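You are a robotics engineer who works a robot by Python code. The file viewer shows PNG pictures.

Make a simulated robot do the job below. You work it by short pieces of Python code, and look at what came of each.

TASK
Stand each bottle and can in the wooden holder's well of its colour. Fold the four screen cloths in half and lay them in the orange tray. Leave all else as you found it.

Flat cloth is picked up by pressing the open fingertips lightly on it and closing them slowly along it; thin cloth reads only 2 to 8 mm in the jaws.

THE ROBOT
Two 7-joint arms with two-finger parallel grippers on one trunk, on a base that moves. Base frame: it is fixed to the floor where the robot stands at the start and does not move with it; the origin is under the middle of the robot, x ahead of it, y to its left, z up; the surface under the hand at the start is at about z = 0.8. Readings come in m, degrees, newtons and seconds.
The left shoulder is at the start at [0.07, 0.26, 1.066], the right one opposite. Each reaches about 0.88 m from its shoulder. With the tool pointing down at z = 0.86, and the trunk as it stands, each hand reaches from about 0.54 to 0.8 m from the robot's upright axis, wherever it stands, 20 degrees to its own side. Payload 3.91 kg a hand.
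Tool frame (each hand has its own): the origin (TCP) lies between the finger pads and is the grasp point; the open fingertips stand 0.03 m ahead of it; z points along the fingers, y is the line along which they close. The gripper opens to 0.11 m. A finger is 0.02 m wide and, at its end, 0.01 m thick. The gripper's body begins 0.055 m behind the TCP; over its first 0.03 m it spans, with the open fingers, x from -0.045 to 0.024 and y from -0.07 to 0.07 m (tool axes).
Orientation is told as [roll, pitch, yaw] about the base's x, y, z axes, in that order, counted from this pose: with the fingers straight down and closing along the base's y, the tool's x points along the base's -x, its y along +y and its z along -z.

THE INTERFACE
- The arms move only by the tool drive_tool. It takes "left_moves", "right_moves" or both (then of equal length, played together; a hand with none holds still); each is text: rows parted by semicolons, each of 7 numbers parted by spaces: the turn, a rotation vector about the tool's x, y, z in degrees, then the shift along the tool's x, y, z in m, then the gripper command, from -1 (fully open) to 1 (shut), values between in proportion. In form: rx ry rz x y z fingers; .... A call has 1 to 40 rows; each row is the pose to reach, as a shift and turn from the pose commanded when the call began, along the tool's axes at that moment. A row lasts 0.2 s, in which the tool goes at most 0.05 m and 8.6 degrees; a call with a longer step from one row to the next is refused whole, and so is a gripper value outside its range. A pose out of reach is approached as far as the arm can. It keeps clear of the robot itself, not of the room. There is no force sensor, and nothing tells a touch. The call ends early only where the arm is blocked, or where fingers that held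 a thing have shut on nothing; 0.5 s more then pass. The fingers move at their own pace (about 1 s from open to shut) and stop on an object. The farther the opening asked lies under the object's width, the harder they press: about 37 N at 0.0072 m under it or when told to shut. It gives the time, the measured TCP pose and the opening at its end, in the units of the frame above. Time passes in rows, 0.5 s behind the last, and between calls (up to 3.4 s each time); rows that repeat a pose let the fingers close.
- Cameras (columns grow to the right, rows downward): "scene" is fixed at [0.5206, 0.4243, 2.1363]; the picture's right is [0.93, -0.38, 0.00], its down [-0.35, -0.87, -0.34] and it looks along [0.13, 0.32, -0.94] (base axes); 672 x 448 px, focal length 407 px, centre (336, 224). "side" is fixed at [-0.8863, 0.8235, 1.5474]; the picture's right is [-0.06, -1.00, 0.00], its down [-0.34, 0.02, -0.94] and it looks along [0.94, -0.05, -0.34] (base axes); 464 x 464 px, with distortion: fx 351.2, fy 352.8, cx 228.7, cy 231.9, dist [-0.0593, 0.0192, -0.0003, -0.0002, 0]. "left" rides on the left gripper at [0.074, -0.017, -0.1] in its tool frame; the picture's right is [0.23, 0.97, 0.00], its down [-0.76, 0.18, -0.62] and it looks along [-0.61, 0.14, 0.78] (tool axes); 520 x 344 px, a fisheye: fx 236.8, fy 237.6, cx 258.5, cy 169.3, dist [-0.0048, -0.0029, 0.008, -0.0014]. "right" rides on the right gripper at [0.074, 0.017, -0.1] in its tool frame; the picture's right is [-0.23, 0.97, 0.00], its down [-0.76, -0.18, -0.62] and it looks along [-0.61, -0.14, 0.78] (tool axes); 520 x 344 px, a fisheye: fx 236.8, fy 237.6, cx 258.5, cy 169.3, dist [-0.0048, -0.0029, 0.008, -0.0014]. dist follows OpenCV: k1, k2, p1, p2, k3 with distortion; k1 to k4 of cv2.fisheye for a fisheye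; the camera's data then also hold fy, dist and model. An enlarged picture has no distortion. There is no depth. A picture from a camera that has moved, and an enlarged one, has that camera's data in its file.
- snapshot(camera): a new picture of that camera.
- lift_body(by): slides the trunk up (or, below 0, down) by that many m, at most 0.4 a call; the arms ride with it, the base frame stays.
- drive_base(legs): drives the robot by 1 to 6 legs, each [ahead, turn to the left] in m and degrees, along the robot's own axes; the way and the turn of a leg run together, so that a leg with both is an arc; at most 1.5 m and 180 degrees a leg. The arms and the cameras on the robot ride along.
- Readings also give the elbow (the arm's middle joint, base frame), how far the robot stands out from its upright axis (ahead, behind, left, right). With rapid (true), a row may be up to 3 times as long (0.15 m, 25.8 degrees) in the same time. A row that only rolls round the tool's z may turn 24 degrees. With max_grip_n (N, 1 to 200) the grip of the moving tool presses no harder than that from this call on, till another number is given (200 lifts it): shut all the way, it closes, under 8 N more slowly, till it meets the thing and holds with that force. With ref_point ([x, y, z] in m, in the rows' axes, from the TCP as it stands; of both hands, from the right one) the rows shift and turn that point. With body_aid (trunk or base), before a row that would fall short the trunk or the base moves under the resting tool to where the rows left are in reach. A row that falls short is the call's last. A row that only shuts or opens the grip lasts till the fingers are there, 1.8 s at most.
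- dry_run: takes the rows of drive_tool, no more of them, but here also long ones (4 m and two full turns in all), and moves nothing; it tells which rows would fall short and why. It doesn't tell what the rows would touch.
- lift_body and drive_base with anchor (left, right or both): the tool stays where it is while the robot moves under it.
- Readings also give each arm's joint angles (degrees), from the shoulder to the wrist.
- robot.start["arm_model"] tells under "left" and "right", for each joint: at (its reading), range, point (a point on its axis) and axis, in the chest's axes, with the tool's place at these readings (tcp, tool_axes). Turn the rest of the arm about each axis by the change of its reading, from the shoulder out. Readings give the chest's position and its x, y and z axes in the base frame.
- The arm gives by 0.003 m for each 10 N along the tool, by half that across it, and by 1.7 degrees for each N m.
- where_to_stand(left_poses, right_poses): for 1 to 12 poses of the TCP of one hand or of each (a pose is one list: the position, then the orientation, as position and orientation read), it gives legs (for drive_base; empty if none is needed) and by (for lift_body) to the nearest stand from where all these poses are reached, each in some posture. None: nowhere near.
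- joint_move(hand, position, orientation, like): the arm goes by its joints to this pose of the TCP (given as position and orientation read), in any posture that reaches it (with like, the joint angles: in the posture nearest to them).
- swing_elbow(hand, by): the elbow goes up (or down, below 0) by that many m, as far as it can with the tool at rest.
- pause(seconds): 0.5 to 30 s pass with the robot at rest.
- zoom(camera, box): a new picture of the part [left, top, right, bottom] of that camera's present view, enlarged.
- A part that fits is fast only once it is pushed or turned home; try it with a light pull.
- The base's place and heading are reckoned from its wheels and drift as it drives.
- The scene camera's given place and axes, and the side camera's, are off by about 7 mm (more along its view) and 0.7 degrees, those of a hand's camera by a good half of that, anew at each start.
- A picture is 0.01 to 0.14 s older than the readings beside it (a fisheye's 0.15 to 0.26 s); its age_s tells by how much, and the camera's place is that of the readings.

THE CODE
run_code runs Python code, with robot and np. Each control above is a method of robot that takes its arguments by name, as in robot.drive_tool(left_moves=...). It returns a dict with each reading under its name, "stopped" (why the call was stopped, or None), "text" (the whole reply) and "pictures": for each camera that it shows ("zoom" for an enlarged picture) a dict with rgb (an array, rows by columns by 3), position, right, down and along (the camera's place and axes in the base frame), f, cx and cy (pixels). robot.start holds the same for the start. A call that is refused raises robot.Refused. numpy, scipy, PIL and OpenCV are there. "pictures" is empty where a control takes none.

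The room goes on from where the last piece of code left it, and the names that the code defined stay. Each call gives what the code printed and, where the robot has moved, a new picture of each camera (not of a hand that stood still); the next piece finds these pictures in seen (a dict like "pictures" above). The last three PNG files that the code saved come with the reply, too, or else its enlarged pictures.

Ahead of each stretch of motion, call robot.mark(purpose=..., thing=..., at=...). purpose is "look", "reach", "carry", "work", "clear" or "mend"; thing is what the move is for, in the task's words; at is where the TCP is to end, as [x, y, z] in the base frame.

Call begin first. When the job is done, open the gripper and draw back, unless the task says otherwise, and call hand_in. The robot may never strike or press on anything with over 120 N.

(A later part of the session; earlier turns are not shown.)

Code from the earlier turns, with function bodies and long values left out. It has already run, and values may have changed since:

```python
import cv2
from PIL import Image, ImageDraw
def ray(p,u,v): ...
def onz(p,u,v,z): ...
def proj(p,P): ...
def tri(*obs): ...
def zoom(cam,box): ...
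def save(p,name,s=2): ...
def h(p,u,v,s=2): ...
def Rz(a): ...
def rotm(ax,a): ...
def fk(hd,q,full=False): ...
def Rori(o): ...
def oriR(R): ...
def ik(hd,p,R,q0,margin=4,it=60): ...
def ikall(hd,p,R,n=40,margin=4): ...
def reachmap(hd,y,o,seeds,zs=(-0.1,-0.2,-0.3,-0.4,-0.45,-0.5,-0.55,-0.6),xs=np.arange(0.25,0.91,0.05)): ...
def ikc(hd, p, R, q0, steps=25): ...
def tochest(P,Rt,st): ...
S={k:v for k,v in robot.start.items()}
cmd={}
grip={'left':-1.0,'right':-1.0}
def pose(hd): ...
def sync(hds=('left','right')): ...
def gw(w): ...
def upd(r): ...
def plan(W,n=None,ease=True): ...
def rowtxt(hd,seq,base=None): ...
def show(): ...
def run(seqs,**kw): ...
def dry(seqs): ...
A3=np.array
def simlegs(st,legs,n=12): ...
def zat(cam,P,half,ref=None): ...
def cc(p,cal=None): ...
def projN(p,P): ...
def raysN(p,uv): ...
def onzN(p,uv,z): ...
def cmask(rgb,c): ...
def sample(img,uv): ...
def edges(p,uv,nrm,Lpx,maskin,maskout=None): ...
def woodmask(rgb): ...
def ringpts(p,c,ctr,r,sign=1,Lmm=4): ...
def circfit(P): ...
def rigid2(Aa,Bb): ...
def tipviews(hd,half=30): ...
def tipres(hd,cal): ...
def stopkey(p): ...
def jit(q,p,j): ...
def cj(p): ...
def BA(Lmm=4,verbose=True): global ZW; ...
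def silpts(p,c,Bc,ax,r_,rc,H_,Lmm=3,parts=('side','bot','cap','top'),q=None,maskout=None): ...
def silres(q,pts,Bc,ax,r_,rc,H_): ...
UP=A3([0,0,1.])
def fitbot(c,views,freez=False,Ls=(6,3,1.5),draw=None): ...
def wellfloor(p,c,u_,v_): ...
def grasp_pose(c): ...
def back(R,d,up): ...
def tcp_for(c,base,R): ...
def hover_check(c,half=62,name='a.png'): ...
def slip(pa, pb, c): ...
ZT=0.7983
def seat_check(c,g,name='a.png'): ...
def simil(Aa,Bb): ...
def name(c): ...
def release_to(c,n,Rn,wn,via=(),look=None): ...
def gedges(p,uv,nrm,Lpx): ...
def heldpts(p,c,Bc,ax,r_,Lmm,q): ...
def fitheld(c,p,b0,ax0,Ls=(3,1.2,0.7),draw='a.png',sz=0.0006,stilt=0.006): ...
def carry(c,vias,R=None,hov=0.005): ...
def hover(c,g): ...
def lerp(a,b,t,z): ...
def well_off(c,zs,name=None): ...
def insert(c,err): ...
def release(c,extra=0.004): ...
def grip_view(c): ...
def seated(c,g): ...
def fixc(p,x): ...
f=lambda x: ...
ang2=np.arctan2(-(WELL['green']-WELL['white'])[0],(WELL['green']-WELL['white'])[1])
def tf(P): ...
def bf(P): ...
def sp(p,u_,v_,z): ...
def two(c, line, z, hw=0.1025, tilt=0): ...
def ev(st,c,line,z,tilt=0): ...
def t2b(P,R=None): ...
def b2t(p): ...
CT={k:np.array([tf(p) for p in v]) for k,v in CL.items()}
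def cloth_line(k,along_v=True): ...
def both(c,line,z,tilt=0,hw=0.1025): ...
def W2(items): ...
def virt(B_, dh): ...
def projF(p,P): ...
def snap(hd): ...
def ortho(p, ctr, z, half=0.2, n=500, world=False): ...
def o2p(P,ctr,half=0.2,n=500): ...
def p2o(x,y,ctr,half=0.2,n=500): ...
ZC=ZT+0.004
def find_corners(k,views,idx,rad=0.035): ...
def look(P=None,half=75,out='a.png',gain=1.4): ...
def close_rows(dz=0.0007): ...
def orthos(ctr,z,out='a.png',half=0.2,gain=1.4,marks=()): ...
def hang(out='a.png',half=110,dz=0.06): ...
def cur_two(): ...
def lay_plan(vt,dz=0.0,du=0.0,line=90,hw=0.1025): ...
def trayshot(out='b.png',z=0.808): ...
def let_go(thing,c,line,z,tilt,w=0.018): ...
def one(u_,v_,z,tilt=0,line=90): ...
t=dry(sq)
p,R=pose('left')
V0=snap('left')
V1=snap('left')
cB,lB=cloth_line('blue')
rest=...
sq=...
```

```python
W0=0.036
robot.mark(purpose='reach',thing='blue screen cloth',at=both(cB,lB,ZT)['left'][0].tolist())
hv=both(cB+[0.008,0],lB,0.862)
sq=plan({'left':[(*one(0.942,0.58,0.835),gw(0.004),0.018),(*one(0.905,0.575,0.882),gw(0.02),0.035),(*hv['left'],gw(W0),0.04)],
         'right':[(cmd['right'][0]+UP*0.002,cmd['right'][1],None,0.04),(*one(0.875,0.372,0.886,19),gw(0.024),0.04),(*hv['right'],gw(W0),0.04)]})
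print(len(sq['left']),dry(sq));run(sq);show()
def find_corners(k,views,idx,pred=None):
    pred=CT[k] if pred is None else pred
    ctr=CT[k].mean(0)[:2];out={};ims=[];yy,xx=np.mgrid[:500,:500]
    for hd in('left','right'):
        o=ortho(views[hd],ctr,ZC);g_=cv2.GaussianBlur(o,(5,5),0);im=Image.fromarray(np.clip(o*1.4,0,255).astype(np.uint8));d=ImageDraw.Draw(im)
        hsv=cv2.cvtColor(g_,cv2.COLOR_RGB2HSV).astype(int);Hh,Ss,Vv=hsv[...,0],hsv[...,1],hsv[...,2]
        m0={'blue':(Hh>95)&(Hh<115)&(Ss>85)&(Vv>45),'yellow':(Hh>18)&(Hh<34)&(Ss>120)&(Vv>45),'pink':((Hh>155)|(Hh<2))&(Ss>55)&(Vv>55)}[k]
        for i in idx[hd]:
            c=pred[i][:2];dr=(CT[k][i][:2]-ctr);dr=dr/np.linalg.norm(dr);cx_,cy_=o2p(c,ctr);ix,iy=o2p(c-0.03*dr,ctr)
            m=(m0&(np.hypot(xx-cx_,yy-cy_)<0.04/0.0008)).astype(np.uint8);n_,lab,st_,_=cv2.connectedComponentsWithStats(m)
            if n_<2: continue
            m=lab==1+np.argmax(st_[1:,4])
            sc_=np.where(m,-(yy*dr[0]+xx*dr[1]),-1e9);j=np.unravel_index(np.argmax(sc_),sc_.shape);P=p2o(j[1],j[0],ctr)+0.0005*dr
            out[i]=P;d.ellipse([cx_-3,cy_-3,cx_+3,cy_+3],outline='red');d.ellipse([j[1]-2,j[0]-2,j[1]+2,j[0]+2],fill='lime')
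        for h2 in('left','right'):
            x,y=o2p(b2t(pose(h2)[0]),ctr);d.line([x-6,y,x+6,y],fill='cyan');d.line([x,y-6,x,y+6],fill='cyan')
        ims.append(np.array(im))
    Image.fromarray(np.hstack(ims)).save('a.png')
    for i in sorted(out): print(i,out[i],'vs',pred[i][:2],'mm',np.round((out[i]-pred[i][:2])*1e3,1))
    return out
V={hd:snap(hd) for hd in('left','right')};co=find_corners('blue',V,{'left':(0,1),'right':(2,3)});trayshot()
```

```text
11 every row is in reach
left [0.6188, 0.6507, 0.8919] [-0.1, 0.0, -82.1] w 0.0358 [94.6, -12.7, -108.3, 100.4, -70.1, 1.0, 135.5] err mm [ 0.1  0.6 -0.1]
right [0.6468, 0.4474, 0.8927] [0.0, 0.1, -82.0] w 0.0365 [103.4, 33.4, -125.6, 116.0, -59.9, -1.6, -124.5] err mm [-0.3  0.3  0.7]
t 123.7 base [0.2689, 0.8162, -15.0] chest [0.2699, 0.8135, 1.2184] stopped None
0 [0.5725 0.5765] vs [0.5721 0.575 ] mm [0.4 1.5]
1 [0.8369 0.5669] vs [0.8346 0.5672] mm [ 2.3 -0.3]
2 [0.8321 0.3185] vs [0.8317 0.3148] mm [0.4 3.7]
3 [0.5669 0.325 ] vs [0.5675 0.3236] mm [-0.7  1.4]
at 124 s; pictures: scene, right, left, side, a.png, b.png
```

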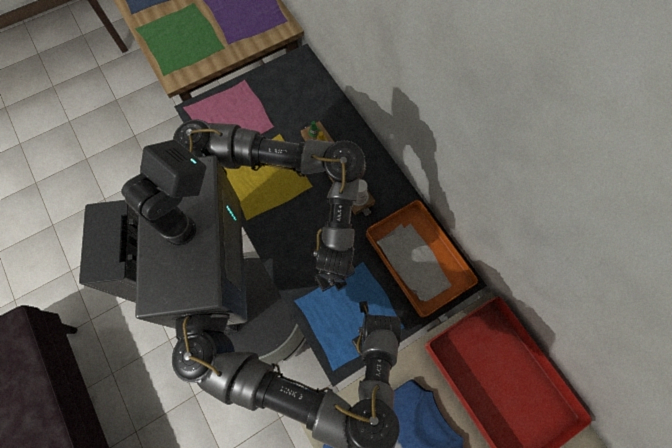

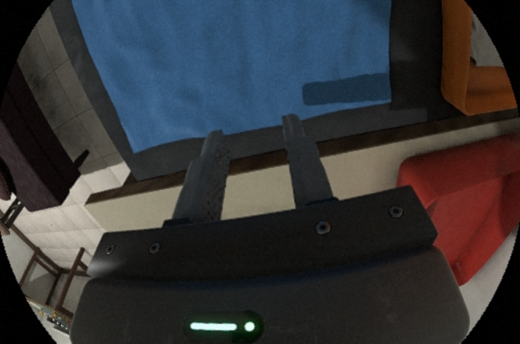

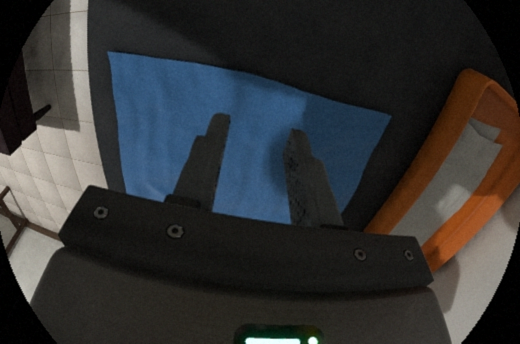

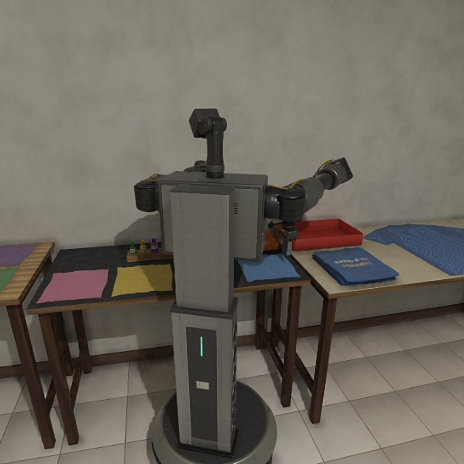

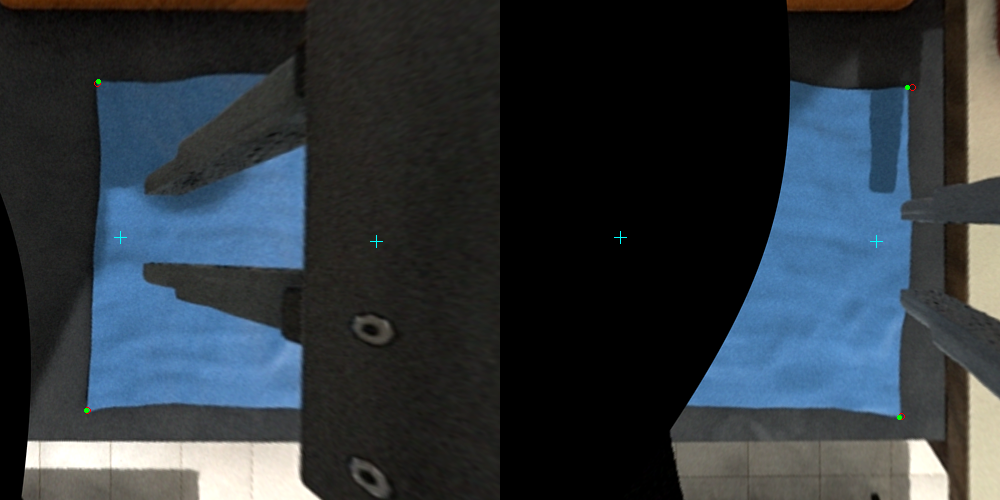

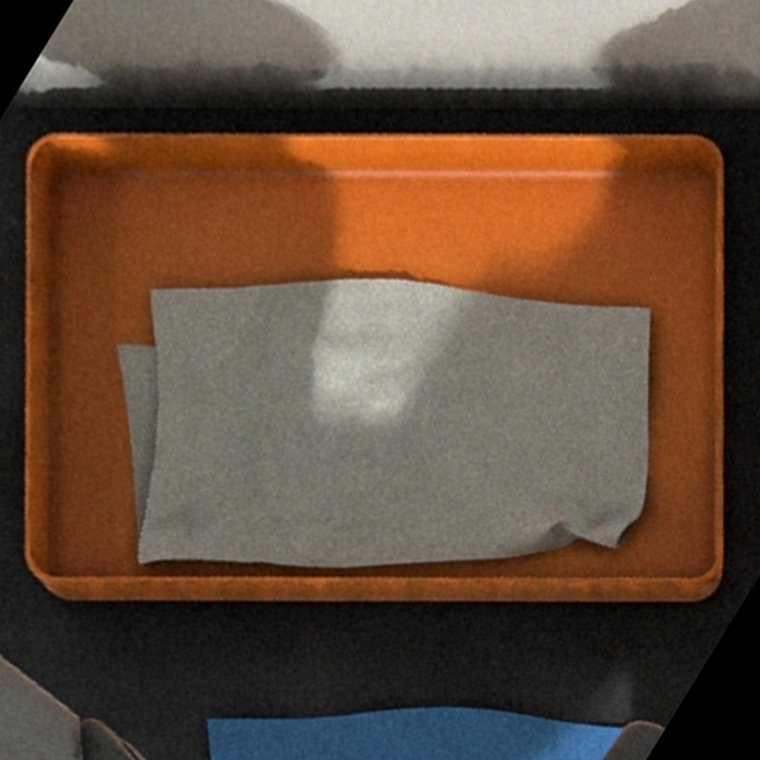

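```python
def pinch_line(co,along_v=True,bias=0.0045):
    c=np.array([co[i] for i in range(4)])
    if along_v: mL,mR=(c[0]+c[1])/2,(c[2]+c[3])/2;pr=(c[1]-c[0])+(c[2]-c[3])
    else: mL,mR=(c[0]+c[3])/2,(c[1]+c[2])/2;pr=(c[0]-c[3])+(c[1]-c[2])
    a1_=np.degrees(np.arctan2(*(mL-mR)[::-1]))%360;a2_=(np.degrees(np.arctan2(*pr[::-1]))+90)%360;line=(a1_+a2_)/2
    n=A3([np.sin(np.radians(line)),-np.cos(np.radians(line))]);print('line',a1_,a2_,'width',np.linalg.norm(mL-mR))
    return (mL+mR)/2+bias*n,line
cB,lB=pinch_line(co);cB=cB+[0,-0.001];print(cB,lB)
sq=plan(W2([(both(cB,lB,0.813),None,0.025),(both(cB,lB,0.7998),None,0.006)]))
run(sq);show()
```

```text
line 88.80225942620399 88.26272916082338 width 0.2500441418375114
[0.7066 0.4456] 88.53249429351368
left [0.6162, 0.6509, 0.8312] [-0.1, 0.0, -82.6] w 0.0358 [87.7, -14.0, -113.9, 95.3, -66.9, -4.3, 131.4] err mm [-0.6  0.6  1.4]
right [0.6432, 0.4474, 0.831] [0.0, 0.1, -82.5] w 0.0339 [93.5, 33.3, -124.1, 110.9, -58.6, -8.1, -128.2] err mm [0.1 0.4 1.2]
t 125.5 base [0.2689, 0.8162, -15.0] chest [0.2694, 0.8137, 1.2185] stopped None
at 126 s; pictures: scene, right, left, side
```

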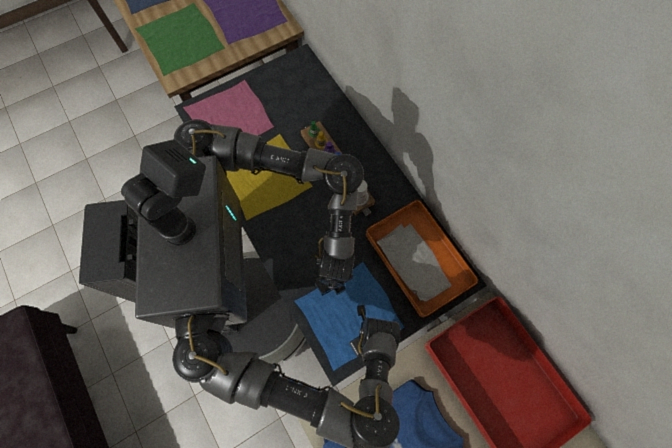

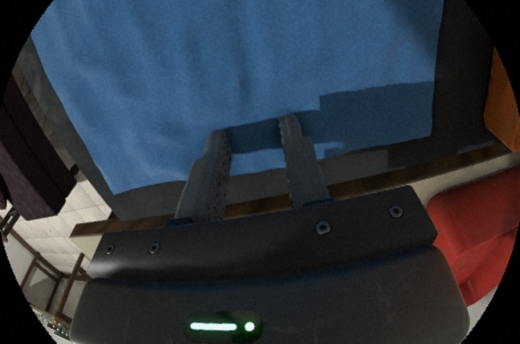

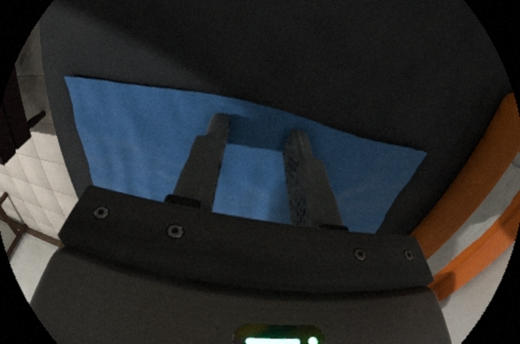

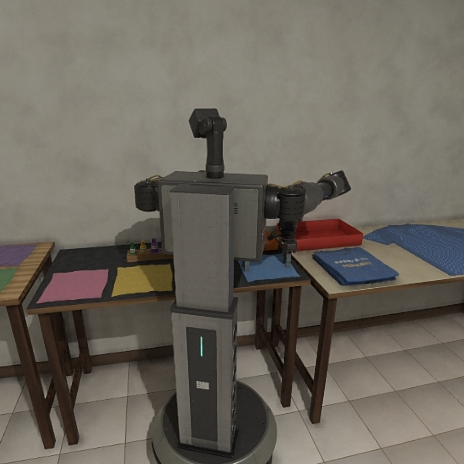

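```python
def pinch(k):
    robot.mark(purpose='work',thing=k+' screen cloth',at=cmd['left'][0].tolist())
    r=robot.drive_tool(**{hd+'_moves':'; '.join('0 0 0 0 0 0 %.4f'%gw(w) for w in(0.030,0.026,0.022,0.018,0.014,0.0)) for hd in('left','right')});upd(r)
    grip['left']=grip['right']=1.0
    if r['stopped']: print(r['stopped']);sync()
    show()
def halves(k,co,line,idx,pairs):
    global V
    n=A3([np.sin(np.radians(line)),-np.cos(np.radians(line))]);d=A3([-n[1],n[0]]);ctr=np.mean([co[i] for i in range(4)],0)
    pred=[co[i]-np.sign((co[i]-ctr)@n)*n*0.016 for i in range(4)]
    V={hd:snap(hd) for hd in('left','right')};c2=find_corners(k,V,idx,pred)
    for hd,(a,b) in pairs.items():
        p=b2t(pose(hd)[0])[:2]
        print(hd,'under half %.1f  top half %.1f  sideways %.1f mm'%(-(c2[a]-p)@n*1e3,(c2[b]-p)@n*1e3,(c2[b]-c2[a])@d*1e3))
    look(half=45,out='b.png')
pinch('blue');halves('blue',co,lB,{'left':(0,1),'right':(2,3)},{'left':(0,1),'right':(3,2)})
```

```text
left [0.6166, 0.6507, 0.8312] [0.2, 0.0, -82.6] w 0.002 [87.7, -14.1, -114.0, 95.4, -67.0, -4.4, 131.5] err mm [-0.2  0.4  1.4]
right [0.6425, 0.4478, 0.831] [0.0, -0.1, -82.4] w 0.0018 [93.5, 33.2, -124.1, 111.2, -58.8, -8.3, -128.0] err mm [-0.6  0.8  1.2]
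t 128.3 base [0.2689, 0.8162, -15.0] chest [0.2693, 0.8137, 1.2184] stopped None
0 [0.5885 0.5757] vs [0.5885 0.5761] mm [ 0.  -0.4]
1 [0.8257 0.5677] vs [0.8209 0.5673] mm [4.8 0.4]
2 [0.8217 0.3185] vs [0.8161 0.3189] mm [ 5.6 -0.4]
3 [0.5837 0.3242] vs [0.5829 0.3245] mm [ 0.8 -0.4]
left under half 121.2  top half 116.1  sideways -2.0 mm
right under half 119.3  top half 118.8  sideways 0.5 mm
at 128 s; pictures: scene, right, left, side, a.png, b.png
```

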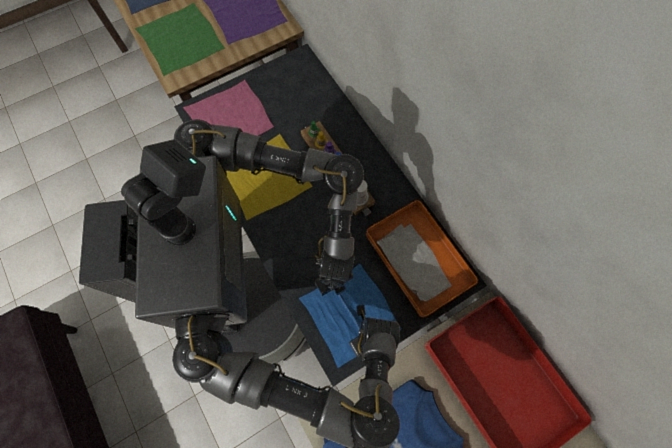

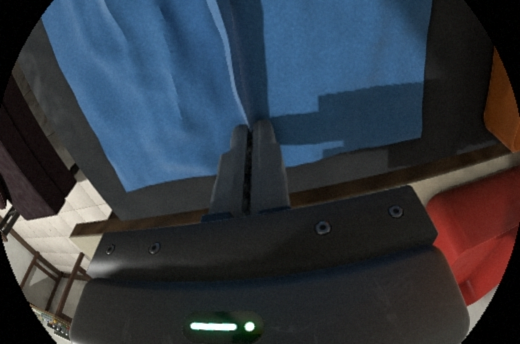

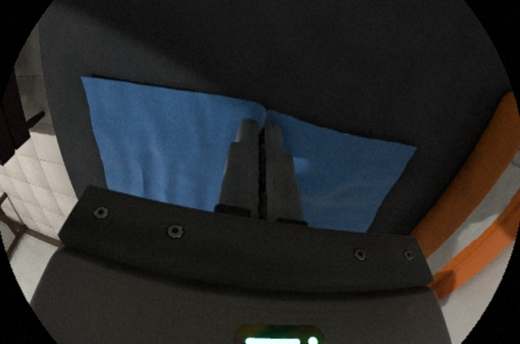

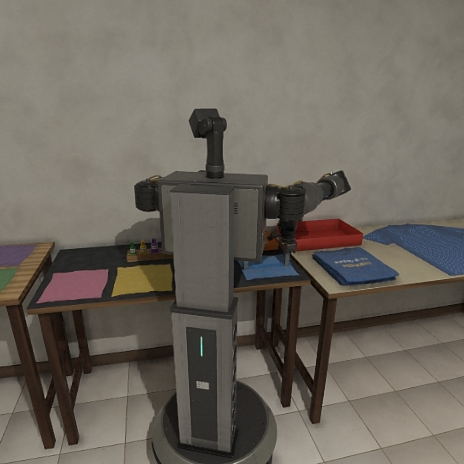

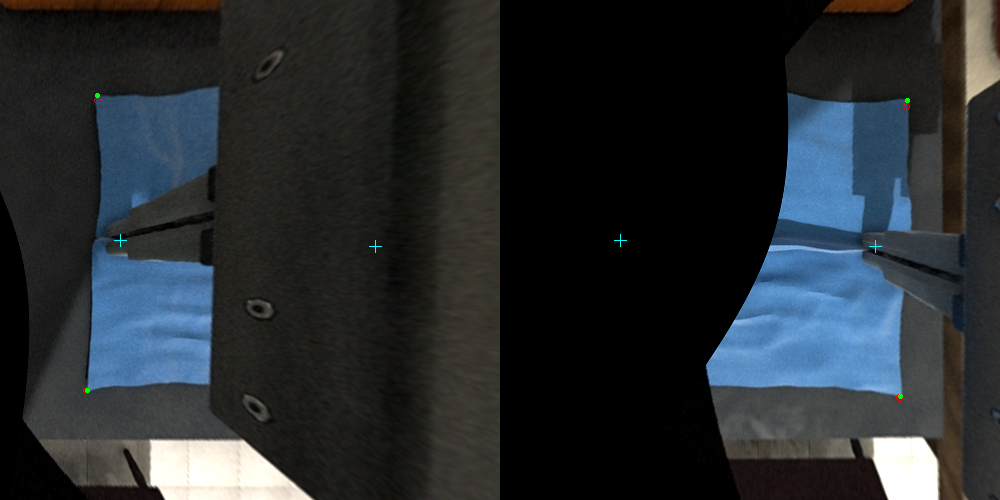

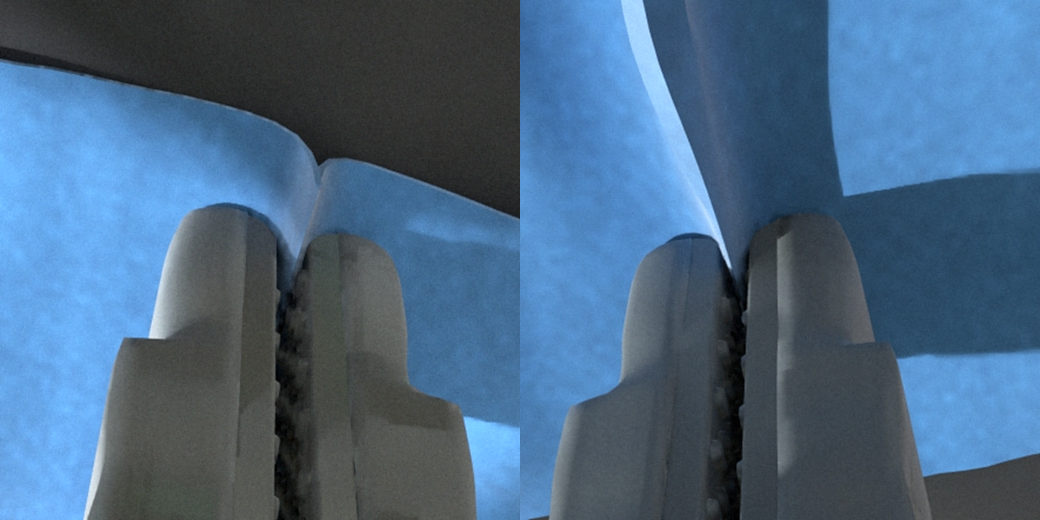

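```python
top=both((0.815,0.465),89.3,0.985,4)
robot.mark(purpose='work',thing='blue screen cloth',at=top['left'][0].tolist())
sq=plan(W2([(both(cB+[0.001,0],lB,0.83),1.0,0.012),(both(cB+[0.022,0.003],lB,0.915),1.0,0.028),(top,1.0,0.032)]));t=dry(sq);print(len(sq['left']),t)
if 'every' in t: run(sq);show();hang()
```

```text
12 every row is in reach
left [0.7178, 0.686, 1.0151] [3.7, 0.1, -82.1] w 0.002 [113.5, -3.0, -109.8, 100.6, -67.3, 16.4, 126.1] err mm [0.3 0.4 0.2]
right [0.7464, 0.4842, 1.0156] [4.0, -0.3, -81.9] w 0.0018 [112.8, 24.5, -116.0, 101.3, -68.0, 13.8, -127.6] err mm [-0.1  1.5  0.7]
t 131.3 base [0.2689, 0.8162, -15.0] chest [0.2697, 0.8133, 1.2195] stopped None
at 132 s; pictures: scene, right, left, side, a.png
```

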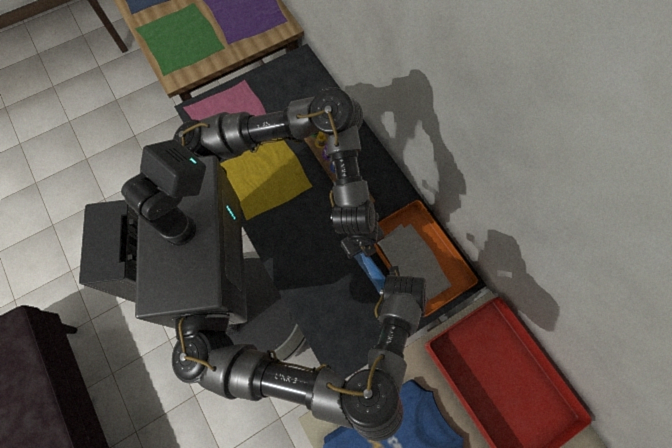

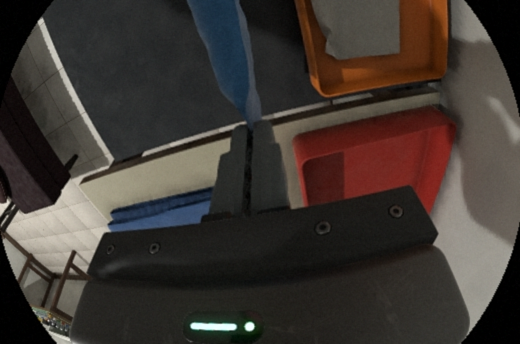

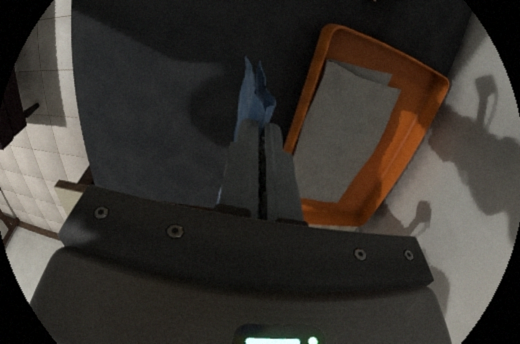

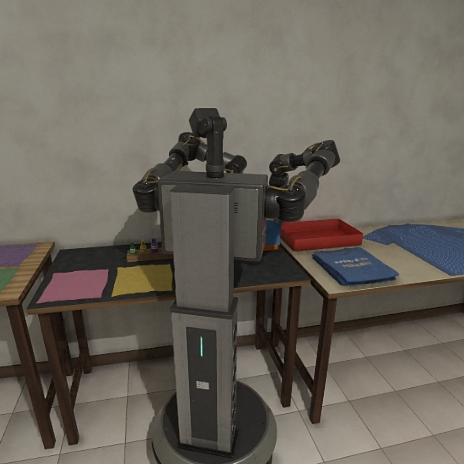

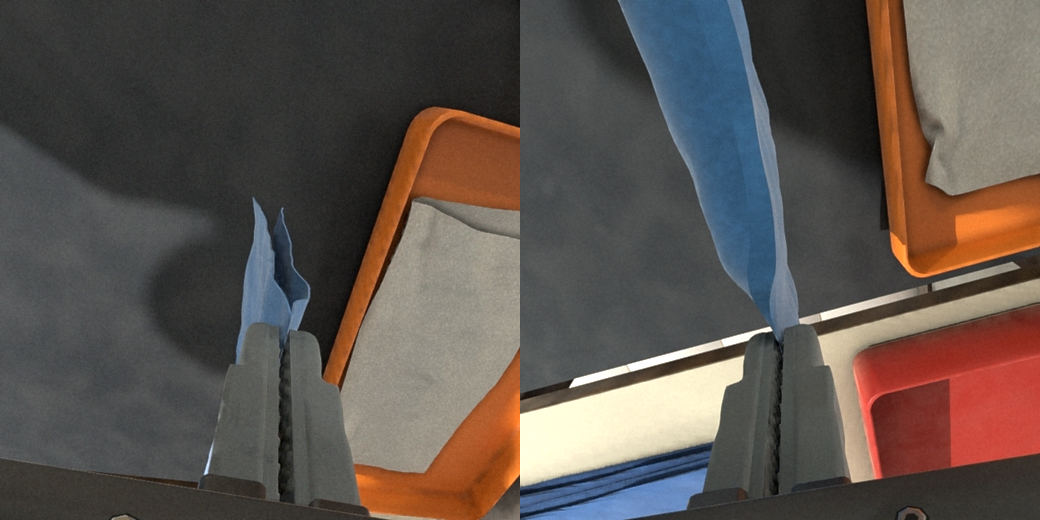

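```python
def lay_plan(vt,dz=0.0,du=0.0,line=90,vias=(),dend=0.0):
    B=lambda u_,z,t:both((u_+du,vt),line,z+dz,t)
    return plan(W2(list(vias)+[(B(1.05,0.974,19),1.0,0.032),(B(1.085,0.945,24),1.0,0.016),(B(1.076,0.921,25),1.0,0.012),(B(1.04,0.903,27),1.0,0.016),(B(0.995,0.864,30),1.0,0.02),(B(0.965,0.835+dend*0.6,32),1.0,0.018),(B(0.948,0.82+dend,32),1.0,0.011)]))
robot.mark(purpose='carry',thing='blue screen cloth',at=both((0.948,0.482),90,0.82,32)['left'][0].tolist())
sq=lay_plan(0.482,vias=[(both((0.93,0.478),90,0.987,11),1.0,0.035)]);t=dry(sq);print(len(sq['left']),t)
if 'every' in t:
    run(sq);show();trayshot();hang(dz=0.0,half=125)
```

```text
24 every row is in reach
left [0.8319, 0.7211, 0.8453] [32.1, 0.0, -81.3] w 0.002 [92.3, -7.8, -126.5, 86.6, -69.6, -23.6, 121.7] err mm [ 0.4  0.6 -0.1]
right [0.8632, 0.519, 0.8449] [31.7, 0.1, -81.3] w 0.0018 [89.3, 20.2, -121.6, 86.1, -33.9, -19.5, -141.3] err mm [ 0.3  1.1 -0.5]
t 137.6 base [0.2689, 0.8162, -15.0] chest [0.2702, 0.8138, 1.2201] stopped None
at 138 s; pictures: scene, right, left, side, b.png, a.png
```

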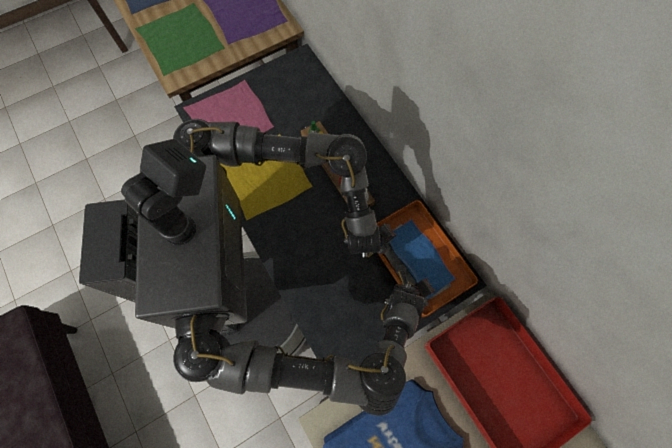

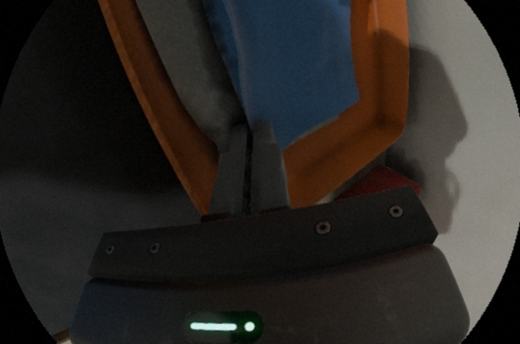

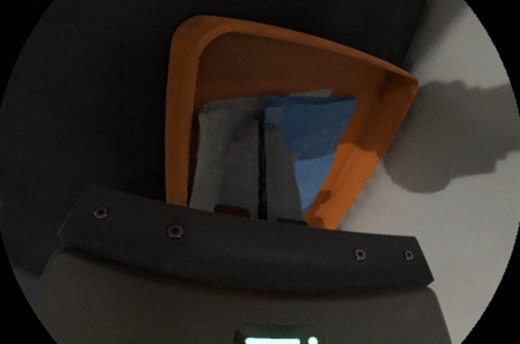

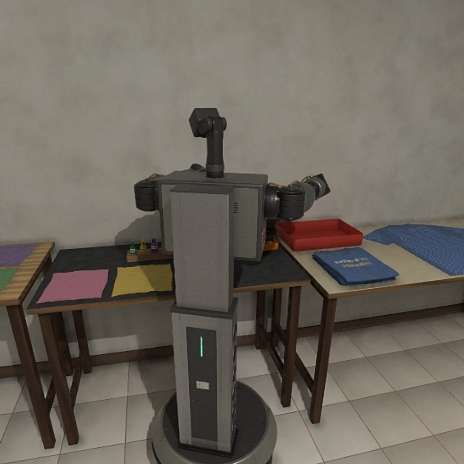

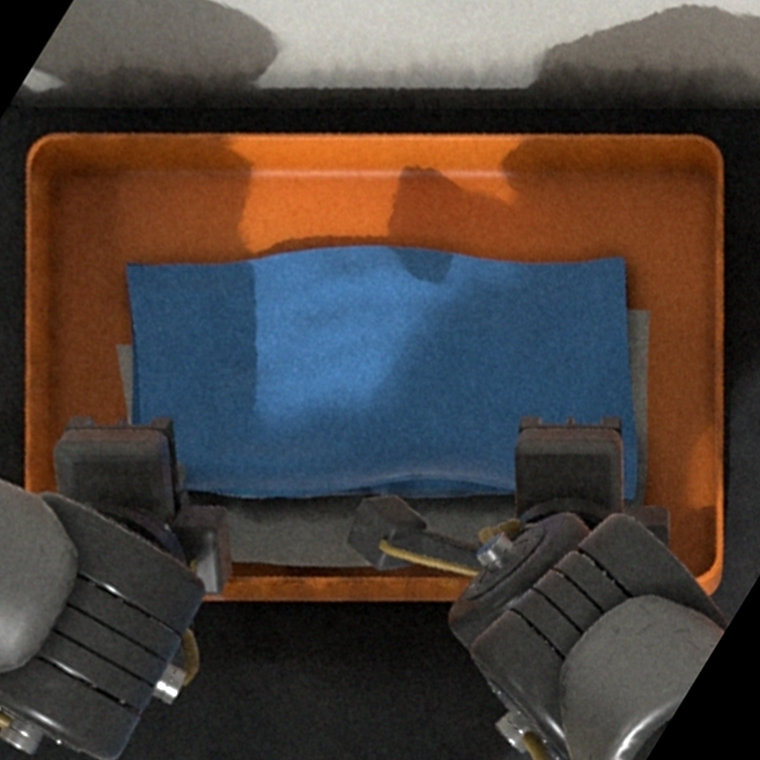

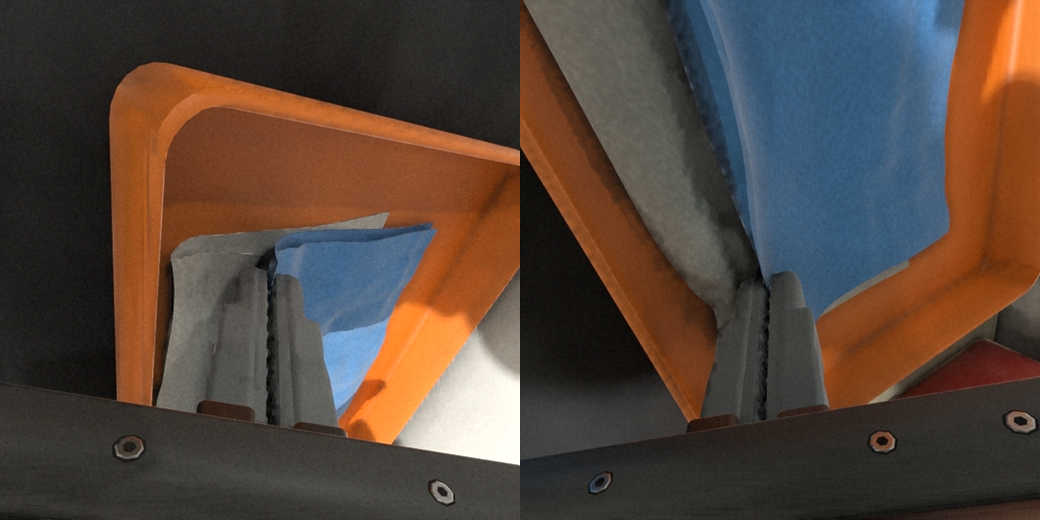

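```python
let_go('blue screen cloth',(0.948,0.482),90,0.82,32)
cY,lY=cloth_line('yellow');hd_now=S['robot x, y, heading'][2]-np.degrees(ang2);turn=30-hd_now;print(cY,lY,turn)
hv=both(cY+[0.008,0],88.5,0.872)
rest=[hv,both(cY,88.5,0.80),both(cY+[0.005,0],88.5,0.86),both(cY+[0.02,-0.02],95,0.92),both(cY+[0.045,-0.05],110,0.985)]
mid=both((0.83,0.53),75,0.89,14)
print(dry({h_:[(*mid[h_],0)]+[(*virt(B_,turn)[h_],0) for B_ in rest] for h_ in('left','right')}))
hvv=virt(hv,turn);print([b2t(hvv[h_][0]) for h_ in hvv]);trayshot()
```

```text
left [0.7994, 0.7167, 0.9044] [32.1, 0.0, -81.3] w 0.0179 [101.2, -9.9, -124.4, 97.5, -73.7, -18.0, 132.1] err mm [-0.7  1.1 -0.4]
right [0.8312, 0.5134, 0.9048] [32.1, -0.2, -81.3] w 0.0178 [96.6, 25.2, -119.9, 99.2, -40.4, -22.1, -135.1] err mm [-0.3  0.4 -0. ]
t 139.9 base [0.2689, 0.8162, -15.0] chest [0.2701, 0.8135, 1.219] stopped None
[0.7019 1.0283] 88.90641409386119 53.81744137168367
every row is in reach
[array([0.8757, 0.7214, 0.902 ]), array([0.7071, 0.6047, 0.902 ])]
at 140 s; pictures: scene, right, left, side, b.png
```

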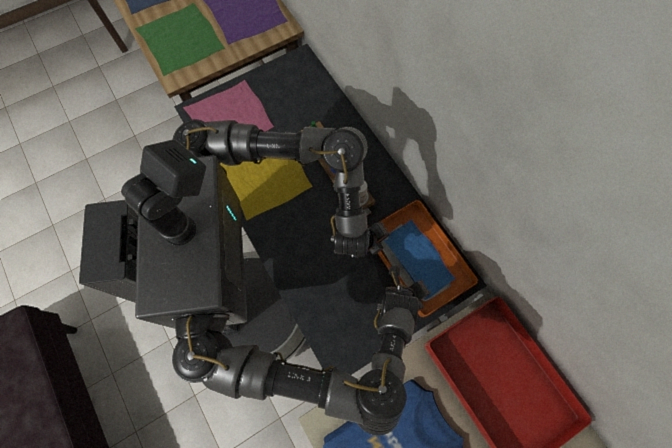

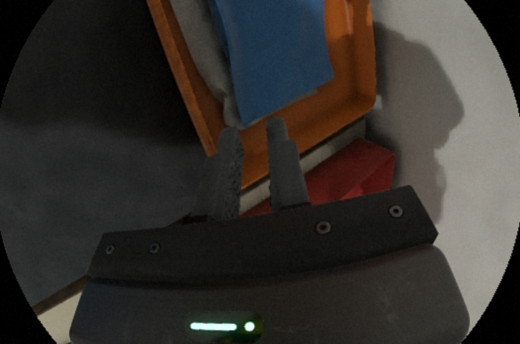

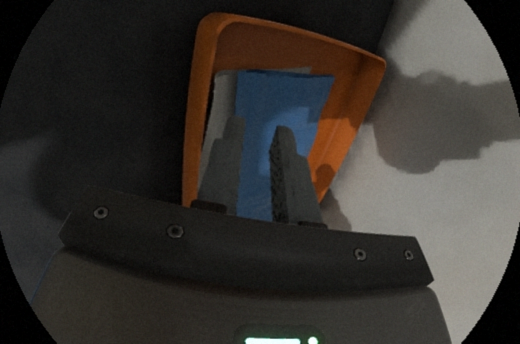

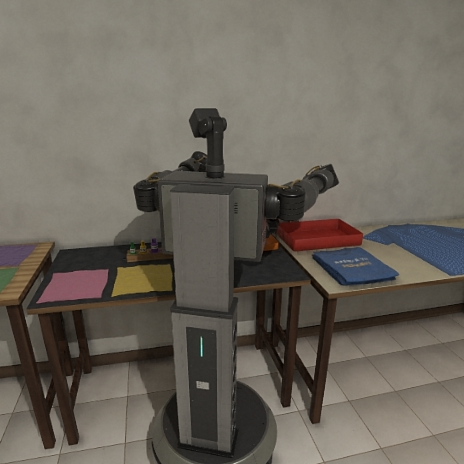

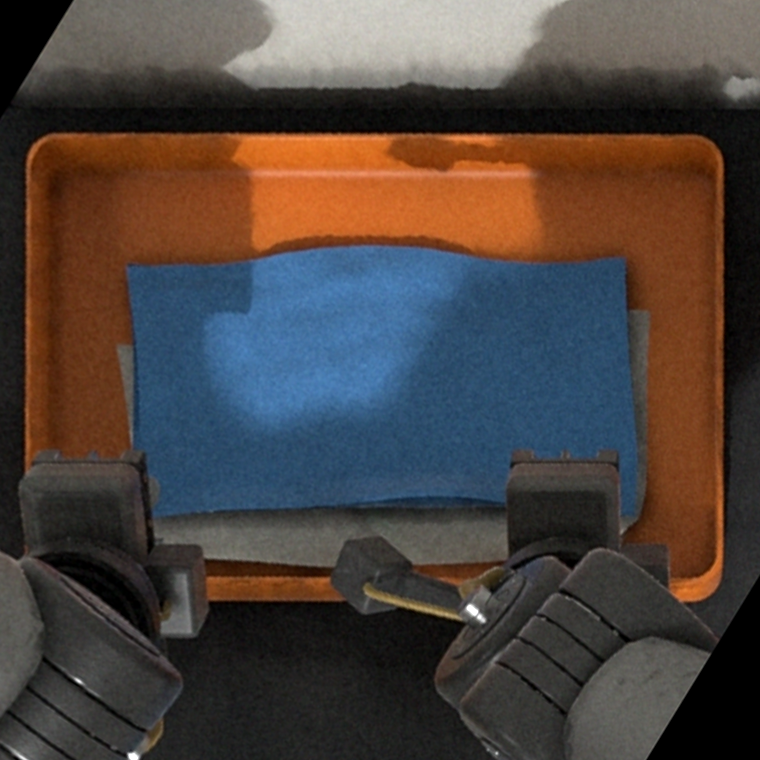

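```python
robot.mark(purpose='reach',thing='yellow screen cloth',at=both(cY,88.5,ZT)['left'][0].tolist())
hvv=virt(both(cY+[0.008,0],88.5,0.932),turn);mid=both((0.85,0.56),63,0.925,14)
sq=plan(W2([(mid,gw(0.028),0.04),(hvv,gw(W0),0.04)]));t=dry(sq);print(len(sq['left']),t)
if 'every' in t:
    run(sq)
    r=upd(robot.drive_base(legs=[[0,float(turn)]]));sync();show()
    V={hd:snap(hd) for hd in('left','right')};co=find_corners('yellow',V,{'left':(0,1),'right':(2,3)});trayshot()
```

```text
12 every row is in reach
left [0.5292, 1.2238, 0.9625] [-0.1, -0.2, -82.7] w 0.0358 [111.7, 20.0, -121.2, 117.2, -60.2, 8.1, 62.5] err mm [0. 0. 0.]
right [0.5551, 1.0208, 0.9623] [-0.2, -0.2, -82.6] w 0.0368 [107.0, -2.0, -107.0, 123.3, -66.1, 5.2, -25.0] err mm [0. 0. 0.]
t 146.0 base [0.2686, 0.8135, 38.8] chest [0.2704, 0.8134, 1.2189] stopped None
0 [0.5769 1.1541] vs [0.5728 1.1572] mm [ 4.1 -3.2]
1 [0.8405 1.1452] vs [0.8358 1.1507] mm [ 4.8 -5.4]
2 [0.8325 0.8977] vs [0.831  0.8985] mm [ 1.5 -0.8]
3 [0.5697 0.9041] vs [0.568  0.9067] mm [ 1.7 -2.6]
at 146 s; pictures: scene, right, left, side, a.png, b.png
```

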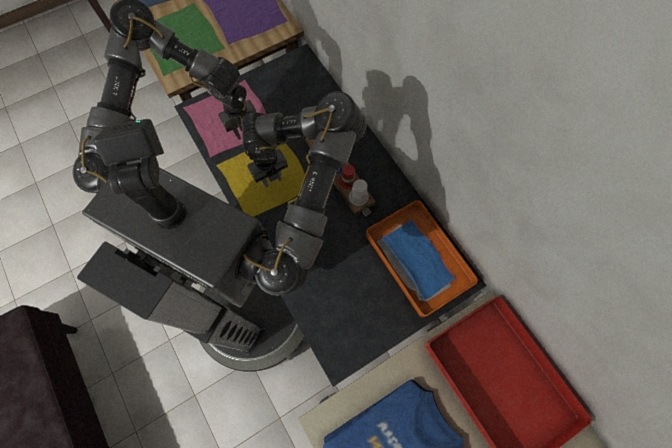

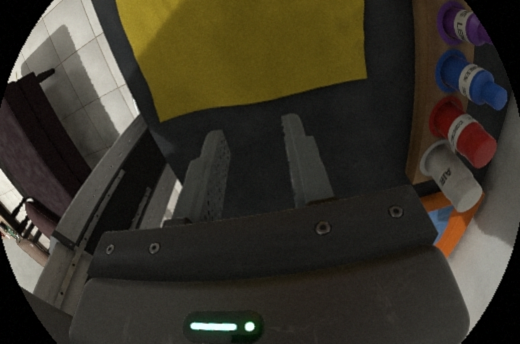

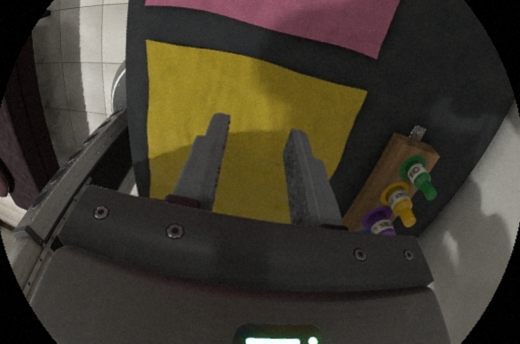

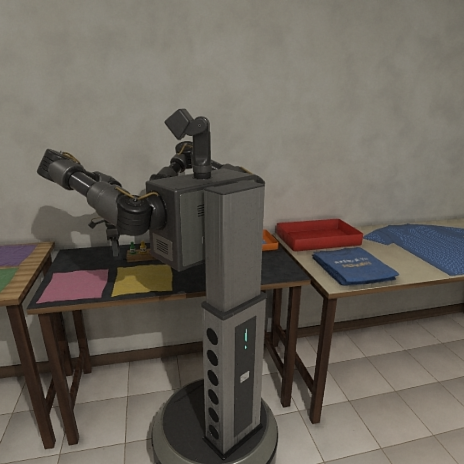

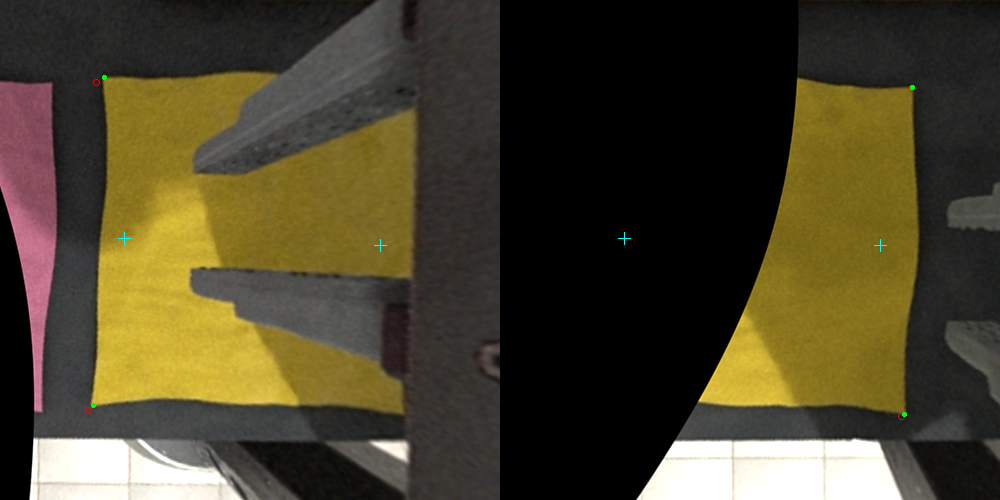

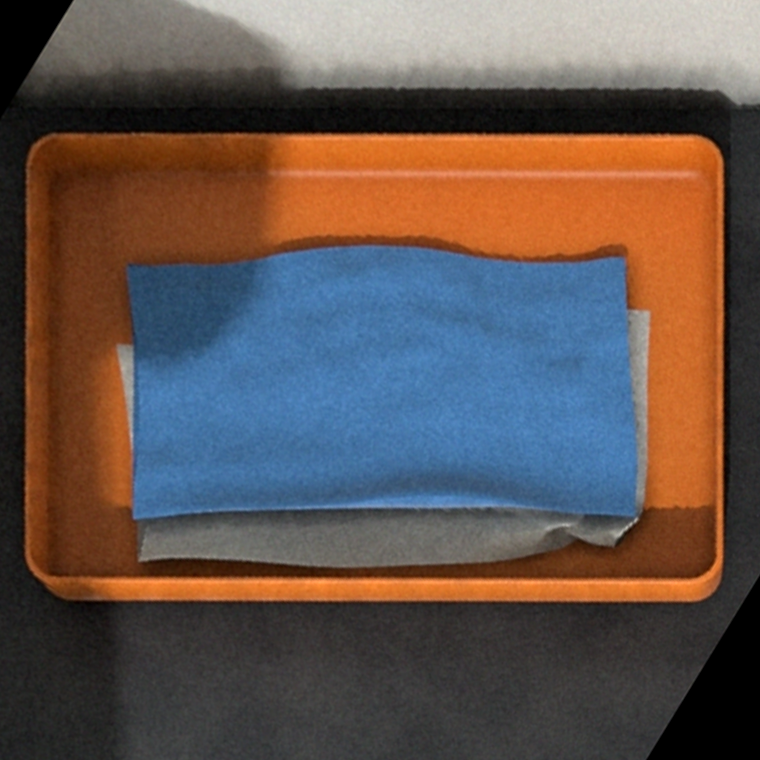

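```python
cY,lY=pinch_line(co,bias=0.004);cY=cY+[0,-0.001];print(cY,lY)
sq=plan(W2([(both(cY,lY,0.815),None,0.032),(both(cY,lY,0.7998),None,0.006)]));t=dry(sq);print(len(sq['left']),t)
run(sq);show()
gv=[pose(hd)[0][2]-cmd[hd][0][2] for hd in('left','right')]
if min(gv)>0.0007:
    pinch('yellow');halves('yellow',co,lY,{'left':(0,1),'right':(2,3)},{'left':(0,1),'right':(3,2)})
```

```text
line 88.24296795270382 88.33926465295362 width 0.24890392490393756
[0.7089 1.0241] 88.29111630282873
9 every row is in reach
left [0.531, 1.2231, 0.8312] [0.0, 0.0, -82.7] w 0.0358 [93.7, 18.0, -123.9, 107.4, -57.6, -5.9, 55.4] err mm [0.2 0.7 1.4]
right [0.5555, 1.0191, 0.831] [0.0, 0.0, -83.1] w 0.0342 [90.4, -4.7, -118.9, 113.8, -63.0, -11.0, -32.5] err mm [-0.7  0.1  1.2]
t 148.3 base [0.2686, 0.8135, 38.8] chest [0.2695, 0.8137, 1.2189] stopped None
left [0.5305, 1.2221, 0.8312] [0.1, 0.2, -82.8] w 0.002 [93.6, 17.9, -123.9, 107.6, -57.7, -6.2, 55.6] err mm [-0.3 -0.3  1.4]
right [0.5555, 1.0193, 0.8311] [-0.1, 0.3, -83.0] w 0.0018 [90.3, -4.5, -118.9, 113.8, -62.8, -11.0, -33.0] err mm [-0.7  0.3  1.3]
t 150.8 base [0.2686, 0.8135, 38.8] chest [0.2693, 0.8134, 1.2188] stopped None
0 [0.5937 1.1541] vs [0.5929 1.1536] mm [0.8 0.5]
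1 [0.8293 1.146 ] vs [0.8245 1.1457] mm [4.8 0.3]
2 [0.8197 0.8977] vs [0.8165 0.8981] mm [ 3.2 -0.5]
3 [0.5865 0.9033] vs [0.5856 0.9036] mm [ 0.8 -0.3]
left under half 118.6  top half 117.1  sideways -1.0 mm
right under half 118.1  top half 115.2  sideways 1.3 mm
at 151 s; pictures: scene, right, left, side, a.png, b.png
```

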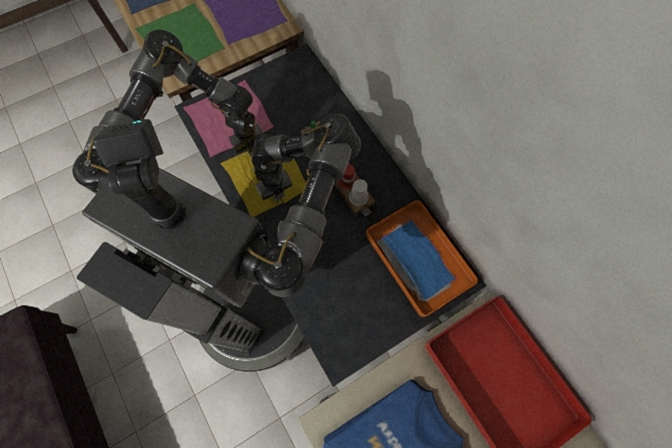

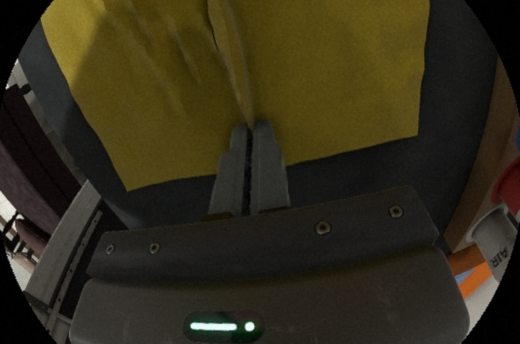

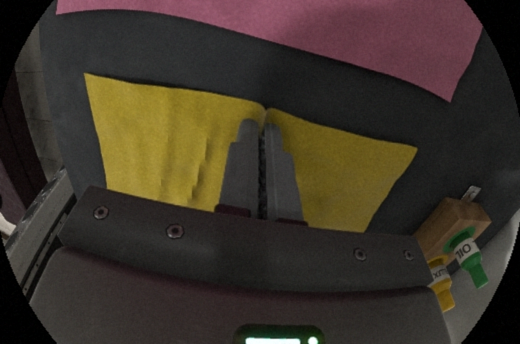

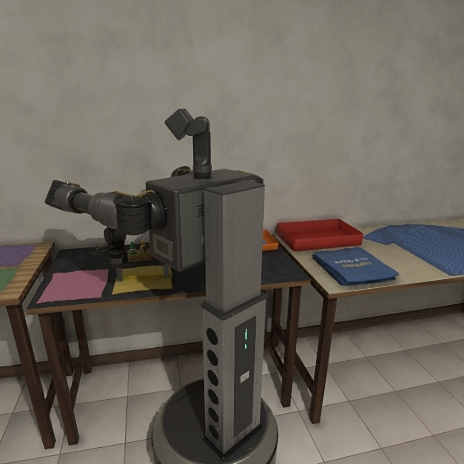

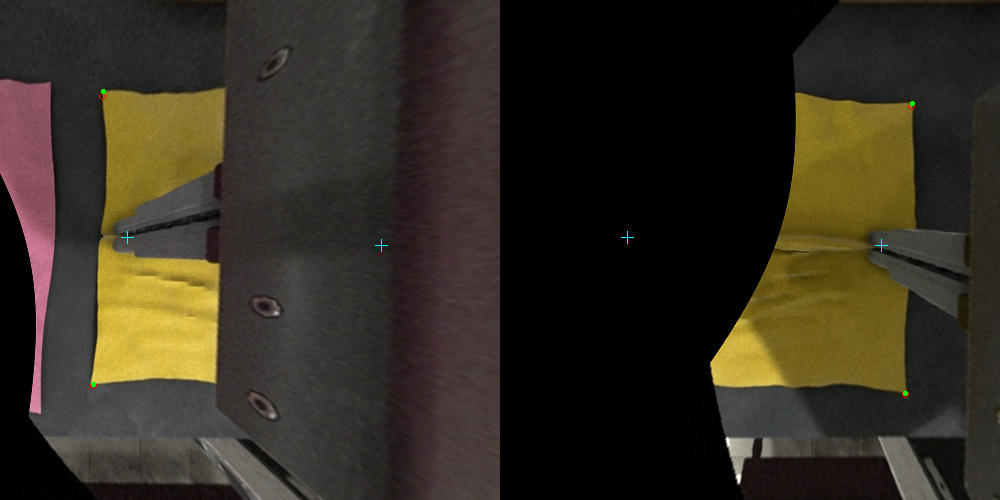

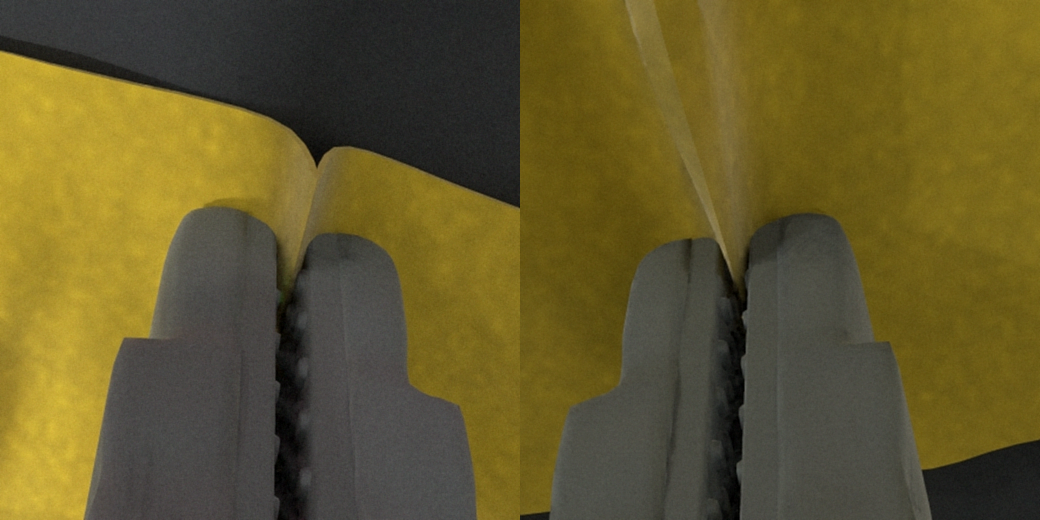

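```python
top=both((0.745,0.975),116,0.988)
robot.mark(purpose='work',thing='yellow screen cloth',at=top['left'][0].tolist())
sq=plan(W2([(both(cY+[0.001,0],lY,0.83),1.0,0.012),(both(cY+[0.006,-0.006],lY+3,0.915),1.0,0.028),(both(cY+[0.022,-0.028],lY+15,0.968),1.0,0.032),(top,1.0,0.032)]));t=dry(sq);print(len(sq['left']),t)
if 'every' in t:
    run(sq);show()
    if not S['stopped'] and min(S['left_width'],S['right_width'])>0.0012:
        robot.mark(purpose='carry',thing='yellow screen cloth',at=both((0.955,0.48),90,0.826,32)['left'][0].tolist())
        r=upd(robot.drive_base(legs=[[0,float(-15.0-S['robot x, y, heading'][2])]]));sync();show()
    V={hd:snap(hd) for hd in('left','right')};TRAY=[(1.117,0.647),(0.898,0.647),(0.898,0.313),(1.117,0.313)]
    orthos((0.95,0.55),ZT+0.04,half=0.3,marks=TRAY);hang('b.png');print(cur_two())
```

```text
12 every row is in reach
left [0.5286, 1.1629, 1.0175] [0.2, -0.1, -55.1] w 0.0018 [114.4, 16.1, -108.8, 123.4, -67.4, 13.0, 102.5] err mm [ 0.4  1.1 -0.5]
right [0.6445, 0.9938, 1.0181] [0.2, -0.2, -55.2] w 0.0018 [114.3, 12.9, -107.3, 124.6, -67.4, 13.0, -65.6] err mm [-0.8  0.3  0.1]
t 154.3 base [0.2686, 0.8135, 38.7] chest [0.2698, 0.8139, 1.2183] stopped None
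left [0.705, 0.8085, 1.018] [-0.1, 0.1, -109.6] w 0.002 [114.4, 15.9, -108.8, 123.0, -67.6, 13.5, 101.8] err mm [0. 0. 0.]
right [0.6359, 0.6156, 1.0181] [0.2, -0.2, -109.7] w 0.0018 [114.2, 13.0, -107.2, 124.5, -67.5, 13.0, -65.4] err mm [0. 0. 0.]
t 157.5 base [0.2712, 0.8121, -15.7] chest [0.2703, 0.8143, 1.2183] stopped None
(array([0.7717, 0.6008]), np.float64(61.51810833881868), np.float64(0.9880000913851331), np.float64(0.10253000082502339))
at 158 s; pictures: scene, right, left, side, a.png, b.png
```

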